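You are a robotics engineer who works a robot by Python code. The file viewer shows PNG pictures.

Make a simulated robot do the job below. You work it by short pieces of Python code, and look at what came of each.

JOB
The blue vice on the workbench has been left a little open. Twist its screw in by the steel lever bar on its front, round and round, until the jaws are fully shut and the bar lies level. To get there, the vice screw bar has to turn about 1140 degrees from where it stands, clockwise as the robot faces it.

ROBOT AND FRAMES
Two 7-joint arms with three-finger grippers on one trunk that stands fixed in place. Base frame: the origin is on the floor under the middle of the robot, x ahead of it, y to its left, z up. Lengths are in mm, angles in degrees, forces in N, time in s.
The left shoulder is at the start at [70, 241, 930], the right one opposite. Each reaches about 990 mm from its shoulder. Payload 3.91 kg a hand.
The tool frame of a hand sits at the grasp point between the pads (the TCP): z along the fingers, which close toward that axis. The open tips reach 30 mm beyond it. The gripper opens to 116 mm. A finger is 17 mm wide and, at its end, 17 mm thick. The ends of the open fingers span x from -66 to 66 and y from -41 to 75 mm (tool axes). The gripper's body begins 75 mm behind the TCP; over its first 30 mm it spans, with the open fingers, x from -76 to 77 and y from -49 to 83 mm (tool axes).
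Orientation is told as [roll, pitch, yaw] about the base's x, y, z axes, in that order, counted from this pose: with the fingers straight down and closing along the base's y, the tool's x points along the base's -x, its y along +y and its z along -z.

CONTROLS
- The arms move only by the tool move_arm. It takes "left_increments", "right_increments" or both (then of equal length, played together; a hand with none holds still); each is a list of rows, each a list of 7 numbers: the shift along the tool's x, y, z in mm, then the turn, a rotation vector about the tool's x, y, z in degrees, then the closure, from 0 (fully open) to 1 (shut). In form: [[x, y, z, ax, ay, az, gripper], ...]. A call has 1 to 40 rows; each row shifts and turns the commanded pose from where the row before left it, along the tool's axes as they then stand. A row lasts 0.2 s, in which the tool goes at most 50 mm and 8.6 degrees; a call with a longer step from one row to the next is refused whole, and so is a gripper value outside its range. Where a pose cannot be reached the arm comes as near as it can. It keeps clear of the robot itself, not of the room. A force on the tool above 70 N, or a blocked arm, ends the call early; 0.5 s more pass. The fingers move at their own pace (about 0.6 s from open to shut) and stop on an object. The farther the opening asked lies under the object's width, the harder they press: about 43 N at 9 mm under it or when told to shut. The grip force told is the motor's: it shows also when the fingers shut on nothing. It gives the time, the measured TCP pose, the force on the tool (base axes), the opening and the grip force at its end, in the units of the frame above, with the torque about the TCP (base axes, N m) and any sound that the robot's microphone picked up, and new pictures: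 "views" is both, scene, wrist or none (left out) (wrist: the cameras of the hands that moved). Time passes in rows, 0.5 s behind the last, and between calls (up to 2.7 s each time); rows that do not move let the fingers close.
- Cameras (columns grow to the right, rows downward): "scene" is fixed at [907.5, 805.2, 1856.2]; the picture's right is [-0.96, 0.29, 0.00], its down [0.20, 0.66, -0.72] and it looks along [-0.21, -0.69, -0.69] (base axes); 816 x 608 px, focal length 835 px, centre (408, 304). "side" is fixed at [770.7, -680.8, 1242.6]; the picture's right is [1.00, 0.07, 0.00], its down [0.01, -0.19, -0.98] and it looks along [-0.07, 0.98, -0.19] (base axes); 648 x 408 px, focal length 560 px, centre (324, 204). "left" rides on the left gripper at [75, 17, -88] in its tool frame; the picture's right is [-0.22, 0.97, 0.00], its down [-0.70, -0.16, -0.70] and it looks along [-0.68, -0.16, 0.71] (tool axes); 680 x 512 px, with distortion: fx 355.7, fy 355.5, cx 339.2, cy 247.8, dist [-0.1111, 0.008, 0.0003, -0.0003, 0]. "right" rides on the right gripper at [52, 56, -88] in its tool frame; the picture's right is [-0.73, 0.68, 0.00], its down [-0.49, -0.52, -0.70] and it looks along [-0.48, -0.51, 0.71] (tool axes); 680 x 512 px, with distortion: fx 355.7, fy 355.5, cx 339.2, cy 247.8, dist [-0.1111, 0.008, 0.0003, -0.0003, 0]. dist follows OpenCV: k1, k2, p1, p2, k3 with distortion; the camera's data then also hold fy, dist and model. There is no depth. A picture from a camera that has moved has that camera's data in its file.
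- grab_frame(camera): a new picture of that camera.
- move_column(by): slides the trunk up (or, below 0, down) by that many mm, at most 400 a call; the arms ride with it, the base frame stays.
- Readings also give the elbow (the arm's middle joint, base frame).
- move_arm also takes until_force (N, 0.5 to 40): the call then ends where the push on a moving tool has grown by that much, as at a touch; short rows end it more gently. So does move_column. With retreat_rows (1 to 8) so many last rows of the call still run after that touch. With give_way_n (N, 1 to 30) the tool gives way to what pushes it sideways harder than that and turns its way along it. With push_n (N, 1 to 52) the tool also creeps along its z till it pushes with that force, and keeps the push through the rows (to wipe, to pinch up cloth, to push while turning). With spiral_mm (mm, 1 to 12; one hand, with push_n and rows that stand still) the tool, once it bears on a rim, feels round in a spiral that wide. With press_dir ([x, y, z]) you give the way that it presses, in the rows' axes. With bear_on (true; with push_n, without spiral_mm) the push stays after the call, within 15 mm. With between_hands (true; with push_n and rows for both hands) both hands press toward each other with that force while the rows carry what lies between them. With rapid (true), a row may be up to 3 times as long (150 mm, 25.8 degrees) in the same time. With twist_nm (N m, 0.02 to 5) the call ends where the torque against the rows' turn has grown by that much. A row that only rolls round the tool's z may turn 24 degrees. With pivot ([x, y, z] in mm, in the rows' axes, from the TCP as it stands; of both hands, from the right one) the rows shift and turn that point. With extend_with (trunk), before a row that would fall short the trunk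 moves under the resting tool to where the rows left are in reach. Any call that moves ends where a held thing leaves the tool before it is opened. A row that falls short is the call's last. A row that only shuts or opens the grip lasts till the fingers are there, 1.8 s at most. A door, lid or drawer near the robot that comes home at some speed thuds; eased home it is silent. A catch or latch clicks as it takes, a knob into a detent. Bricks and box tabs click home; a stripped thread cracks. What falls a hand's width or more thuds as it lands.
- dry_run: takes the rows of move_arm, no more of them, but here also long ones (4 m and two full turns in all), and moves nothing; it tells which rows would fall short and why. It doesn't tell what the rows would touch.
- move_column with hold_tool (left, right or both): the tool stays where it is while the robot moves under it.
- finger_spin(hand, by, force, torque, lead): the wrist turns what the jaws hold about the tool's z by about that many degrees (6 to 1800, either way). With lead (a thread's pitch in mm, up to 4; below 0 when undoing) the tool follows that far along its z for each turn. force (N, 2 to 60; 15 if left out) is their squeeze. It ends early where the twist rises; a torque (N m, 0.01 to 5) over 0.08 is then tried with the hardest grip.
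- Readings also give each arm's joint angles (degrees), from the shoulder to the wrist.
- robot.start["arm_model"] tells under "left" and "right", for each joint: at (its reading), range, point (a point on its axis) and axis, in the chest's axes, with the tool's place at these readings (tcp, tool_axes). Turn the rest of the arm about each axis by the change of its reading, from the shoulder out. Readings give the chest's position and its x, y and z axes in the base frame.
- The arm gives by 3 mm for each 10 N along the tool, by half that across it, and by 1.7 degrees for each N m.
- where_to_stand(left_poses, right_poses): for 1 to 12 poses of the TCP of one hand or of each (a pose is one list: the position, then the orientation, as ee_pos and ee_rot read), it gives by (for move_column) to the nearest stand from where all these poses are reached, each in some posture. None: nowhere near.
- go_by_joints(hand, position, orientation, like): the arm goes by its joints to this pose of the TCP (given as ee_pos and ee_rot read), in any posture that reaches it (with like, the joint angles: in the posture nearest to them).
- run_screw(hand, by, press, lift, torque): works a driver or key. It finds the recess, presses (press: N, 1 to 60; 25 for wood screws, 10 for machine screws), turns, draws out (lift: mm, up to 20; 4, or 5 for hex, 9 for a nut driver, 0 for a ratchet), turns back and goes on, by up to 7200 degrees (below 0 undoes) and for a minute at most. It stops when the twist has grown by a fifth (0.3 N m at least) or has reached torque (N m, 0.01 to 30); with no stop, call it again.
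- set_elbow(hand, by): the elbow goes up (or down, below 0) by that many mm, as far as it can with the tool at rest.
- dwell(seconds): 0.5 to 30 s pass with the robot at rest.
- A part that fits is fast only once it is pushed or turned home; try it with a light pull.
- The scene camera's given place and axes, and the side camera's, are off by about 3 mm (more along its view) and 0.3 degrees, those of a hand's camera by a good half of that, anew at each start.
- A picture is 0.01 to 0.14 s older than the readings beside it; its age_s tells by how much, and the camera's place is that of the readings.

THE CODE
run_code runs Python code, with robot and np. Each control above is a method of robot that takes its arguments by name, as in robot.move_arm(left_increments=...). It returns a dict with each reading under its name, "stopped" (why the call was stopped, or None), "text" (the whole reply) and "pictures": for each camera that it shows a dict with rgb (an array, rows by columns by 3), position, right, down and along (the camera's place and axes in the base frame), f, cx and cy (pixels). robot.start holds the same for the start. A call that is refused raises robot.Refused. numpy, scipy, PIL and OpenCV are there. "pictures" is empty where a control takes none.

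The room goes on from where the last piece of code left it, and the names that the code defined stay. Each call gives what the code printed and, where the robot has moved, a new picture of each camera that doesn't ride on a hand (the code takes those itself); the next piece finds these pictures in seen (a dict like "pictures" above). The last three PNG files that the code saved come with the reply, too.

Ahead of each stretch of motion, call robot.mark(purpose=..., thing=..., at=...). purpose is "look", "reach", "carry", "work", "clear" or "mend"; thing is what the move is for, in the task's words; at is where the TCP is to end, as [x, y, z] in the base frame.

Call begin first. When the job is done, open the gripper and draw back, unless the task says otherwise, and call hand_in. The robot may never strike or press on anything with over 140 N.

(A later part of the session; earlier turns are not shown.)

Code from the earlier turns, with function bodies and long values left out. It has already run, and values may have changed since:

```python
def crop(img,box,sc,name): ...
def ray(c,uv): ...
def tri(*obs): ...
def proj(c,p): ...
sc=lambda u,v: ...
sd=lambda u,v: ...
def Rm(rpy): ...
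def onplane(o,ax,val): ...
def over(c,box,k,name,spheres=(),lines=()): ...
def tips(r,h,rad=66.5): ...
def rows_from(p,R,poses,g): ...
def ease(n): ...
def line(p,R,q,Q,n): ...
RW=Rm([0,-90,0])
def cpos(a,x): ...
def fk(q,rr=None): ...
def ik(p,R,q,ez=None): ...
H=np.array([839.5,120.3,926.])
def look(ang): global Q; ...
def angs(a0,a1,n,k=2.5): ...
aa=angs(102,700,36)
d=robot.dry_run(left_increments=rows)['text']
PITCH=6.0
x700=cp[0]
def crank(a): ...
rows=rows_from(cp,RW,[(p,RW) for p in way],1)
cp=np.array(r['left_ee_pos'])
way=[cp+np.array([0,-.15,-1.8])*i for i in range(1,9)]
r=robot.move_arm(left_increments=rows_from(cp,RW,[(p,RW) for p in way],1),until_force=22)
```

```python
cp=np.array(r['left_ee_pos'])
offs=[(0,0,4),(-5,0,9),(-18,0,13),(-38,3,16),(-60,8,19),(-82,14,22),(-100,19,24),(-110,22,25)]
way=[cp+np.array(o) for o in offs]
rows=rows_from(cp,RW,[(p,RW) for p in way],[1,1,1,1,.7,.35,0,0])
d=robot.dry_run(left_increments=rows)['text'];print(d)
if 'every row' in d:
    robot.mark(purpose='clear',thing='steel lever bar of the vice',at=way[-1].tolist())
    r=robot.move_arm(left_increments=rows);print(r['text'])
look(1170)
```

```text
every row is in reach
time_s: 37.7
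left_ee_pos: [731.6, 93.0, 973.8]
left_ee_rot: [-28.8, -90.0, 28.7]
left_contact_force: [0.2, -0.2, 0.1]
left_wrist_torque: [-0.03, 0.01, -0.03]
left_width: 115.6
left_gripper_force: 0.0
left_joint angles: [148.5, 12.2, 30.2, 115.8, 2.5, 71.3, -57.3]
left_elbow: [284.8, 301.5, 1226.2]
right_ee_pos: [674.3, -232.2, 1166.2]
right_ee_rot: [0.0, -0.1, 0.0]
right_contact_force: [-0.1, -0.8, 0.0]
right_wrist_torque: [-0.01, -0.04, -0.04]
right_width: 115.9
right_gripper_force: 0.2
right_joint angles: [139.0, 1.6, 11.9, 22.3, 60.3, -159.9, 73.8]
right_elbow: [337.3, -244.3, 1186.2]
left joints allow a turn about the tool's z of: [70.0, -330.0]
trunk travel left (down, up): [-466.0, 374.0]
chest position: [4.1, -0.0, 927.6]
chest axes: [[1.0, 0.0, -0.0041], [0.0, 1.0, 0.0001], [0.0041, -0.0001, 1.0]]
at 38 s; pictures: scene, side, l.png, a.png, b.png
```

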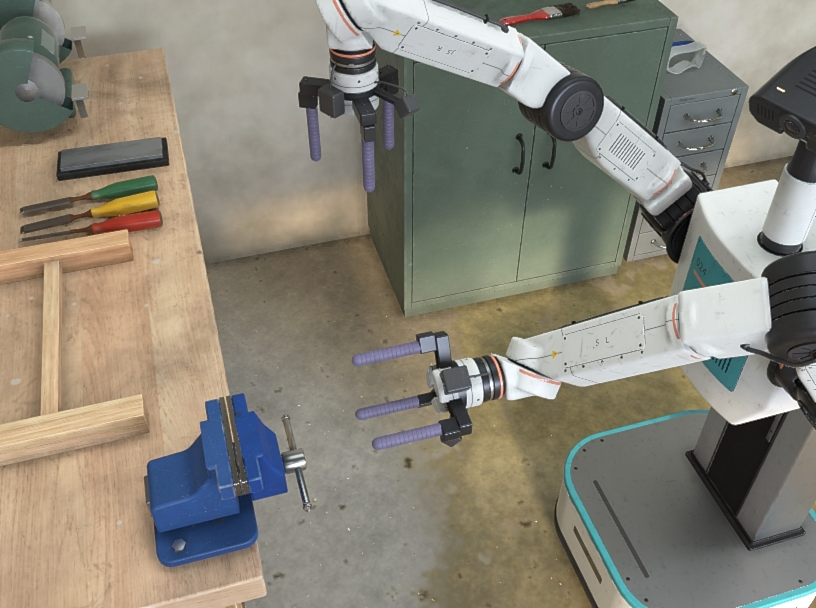

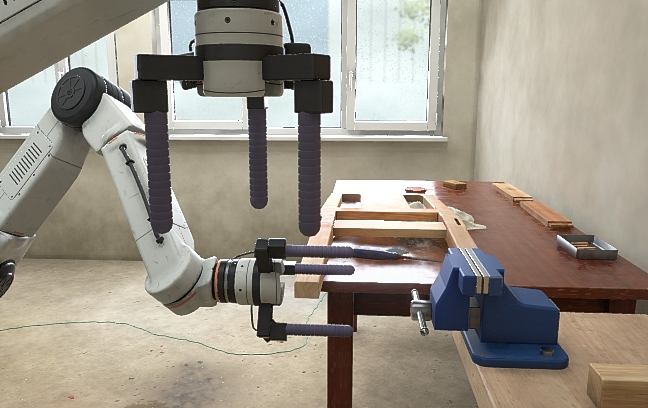

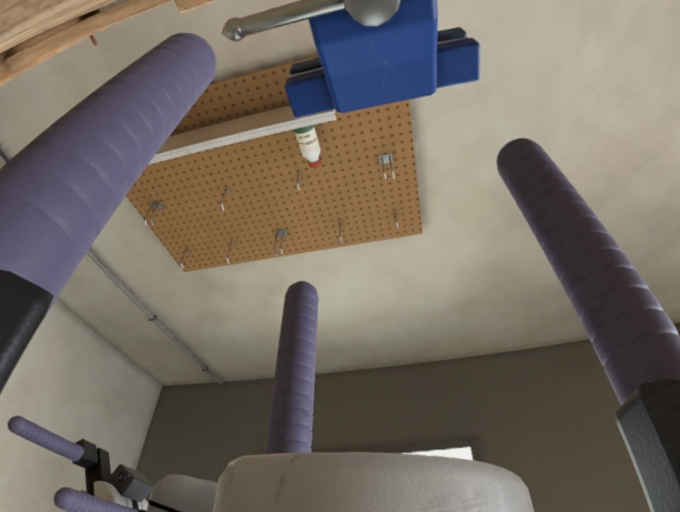

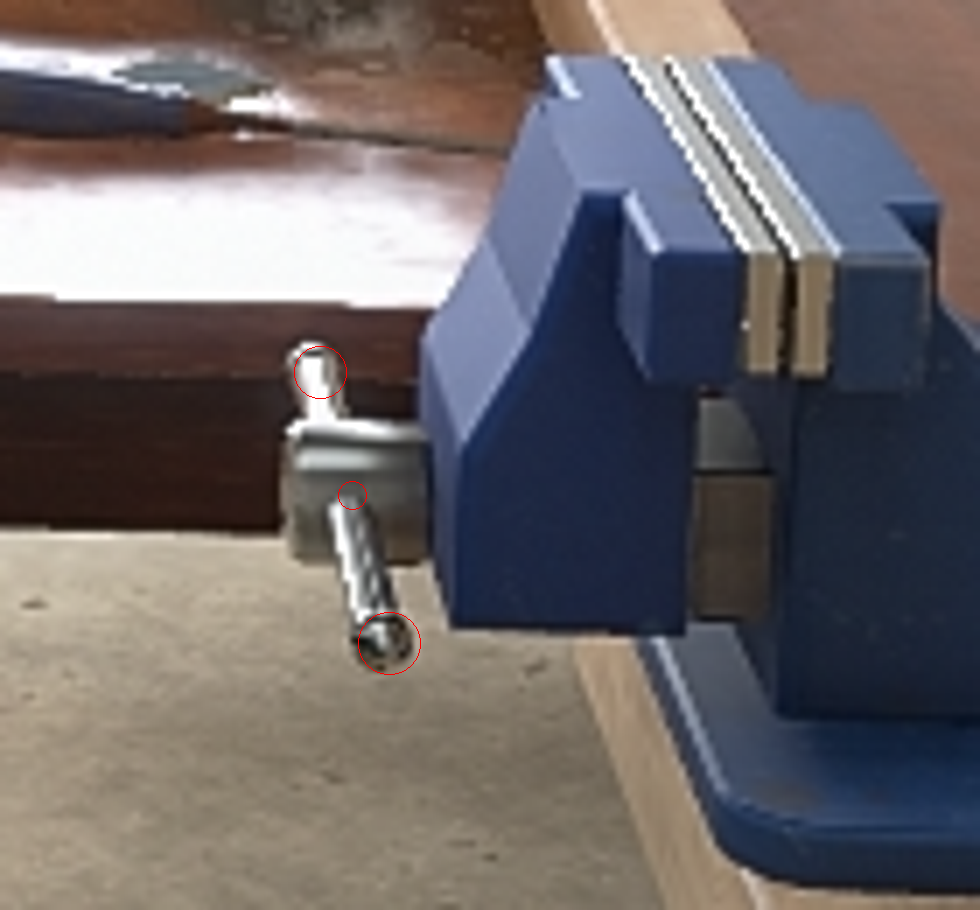

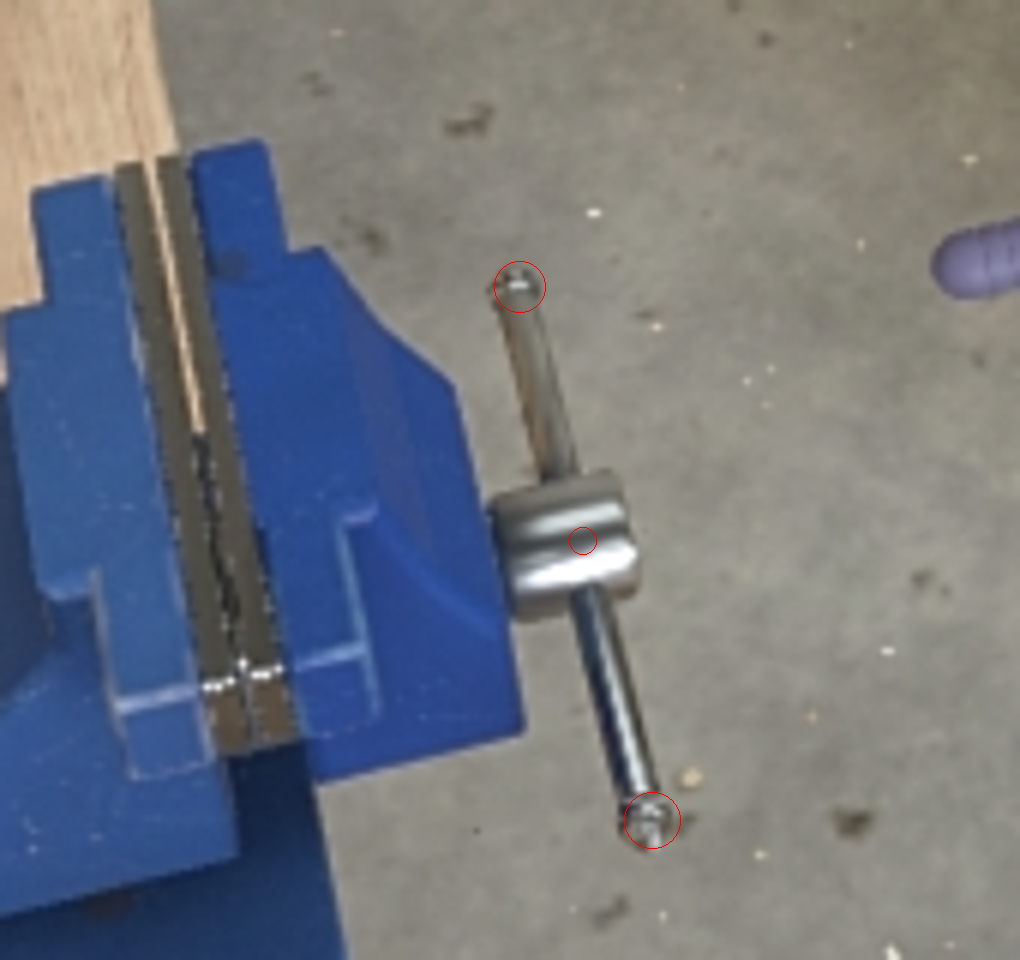

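Request:
hand_in()

```text
Handed in.
```

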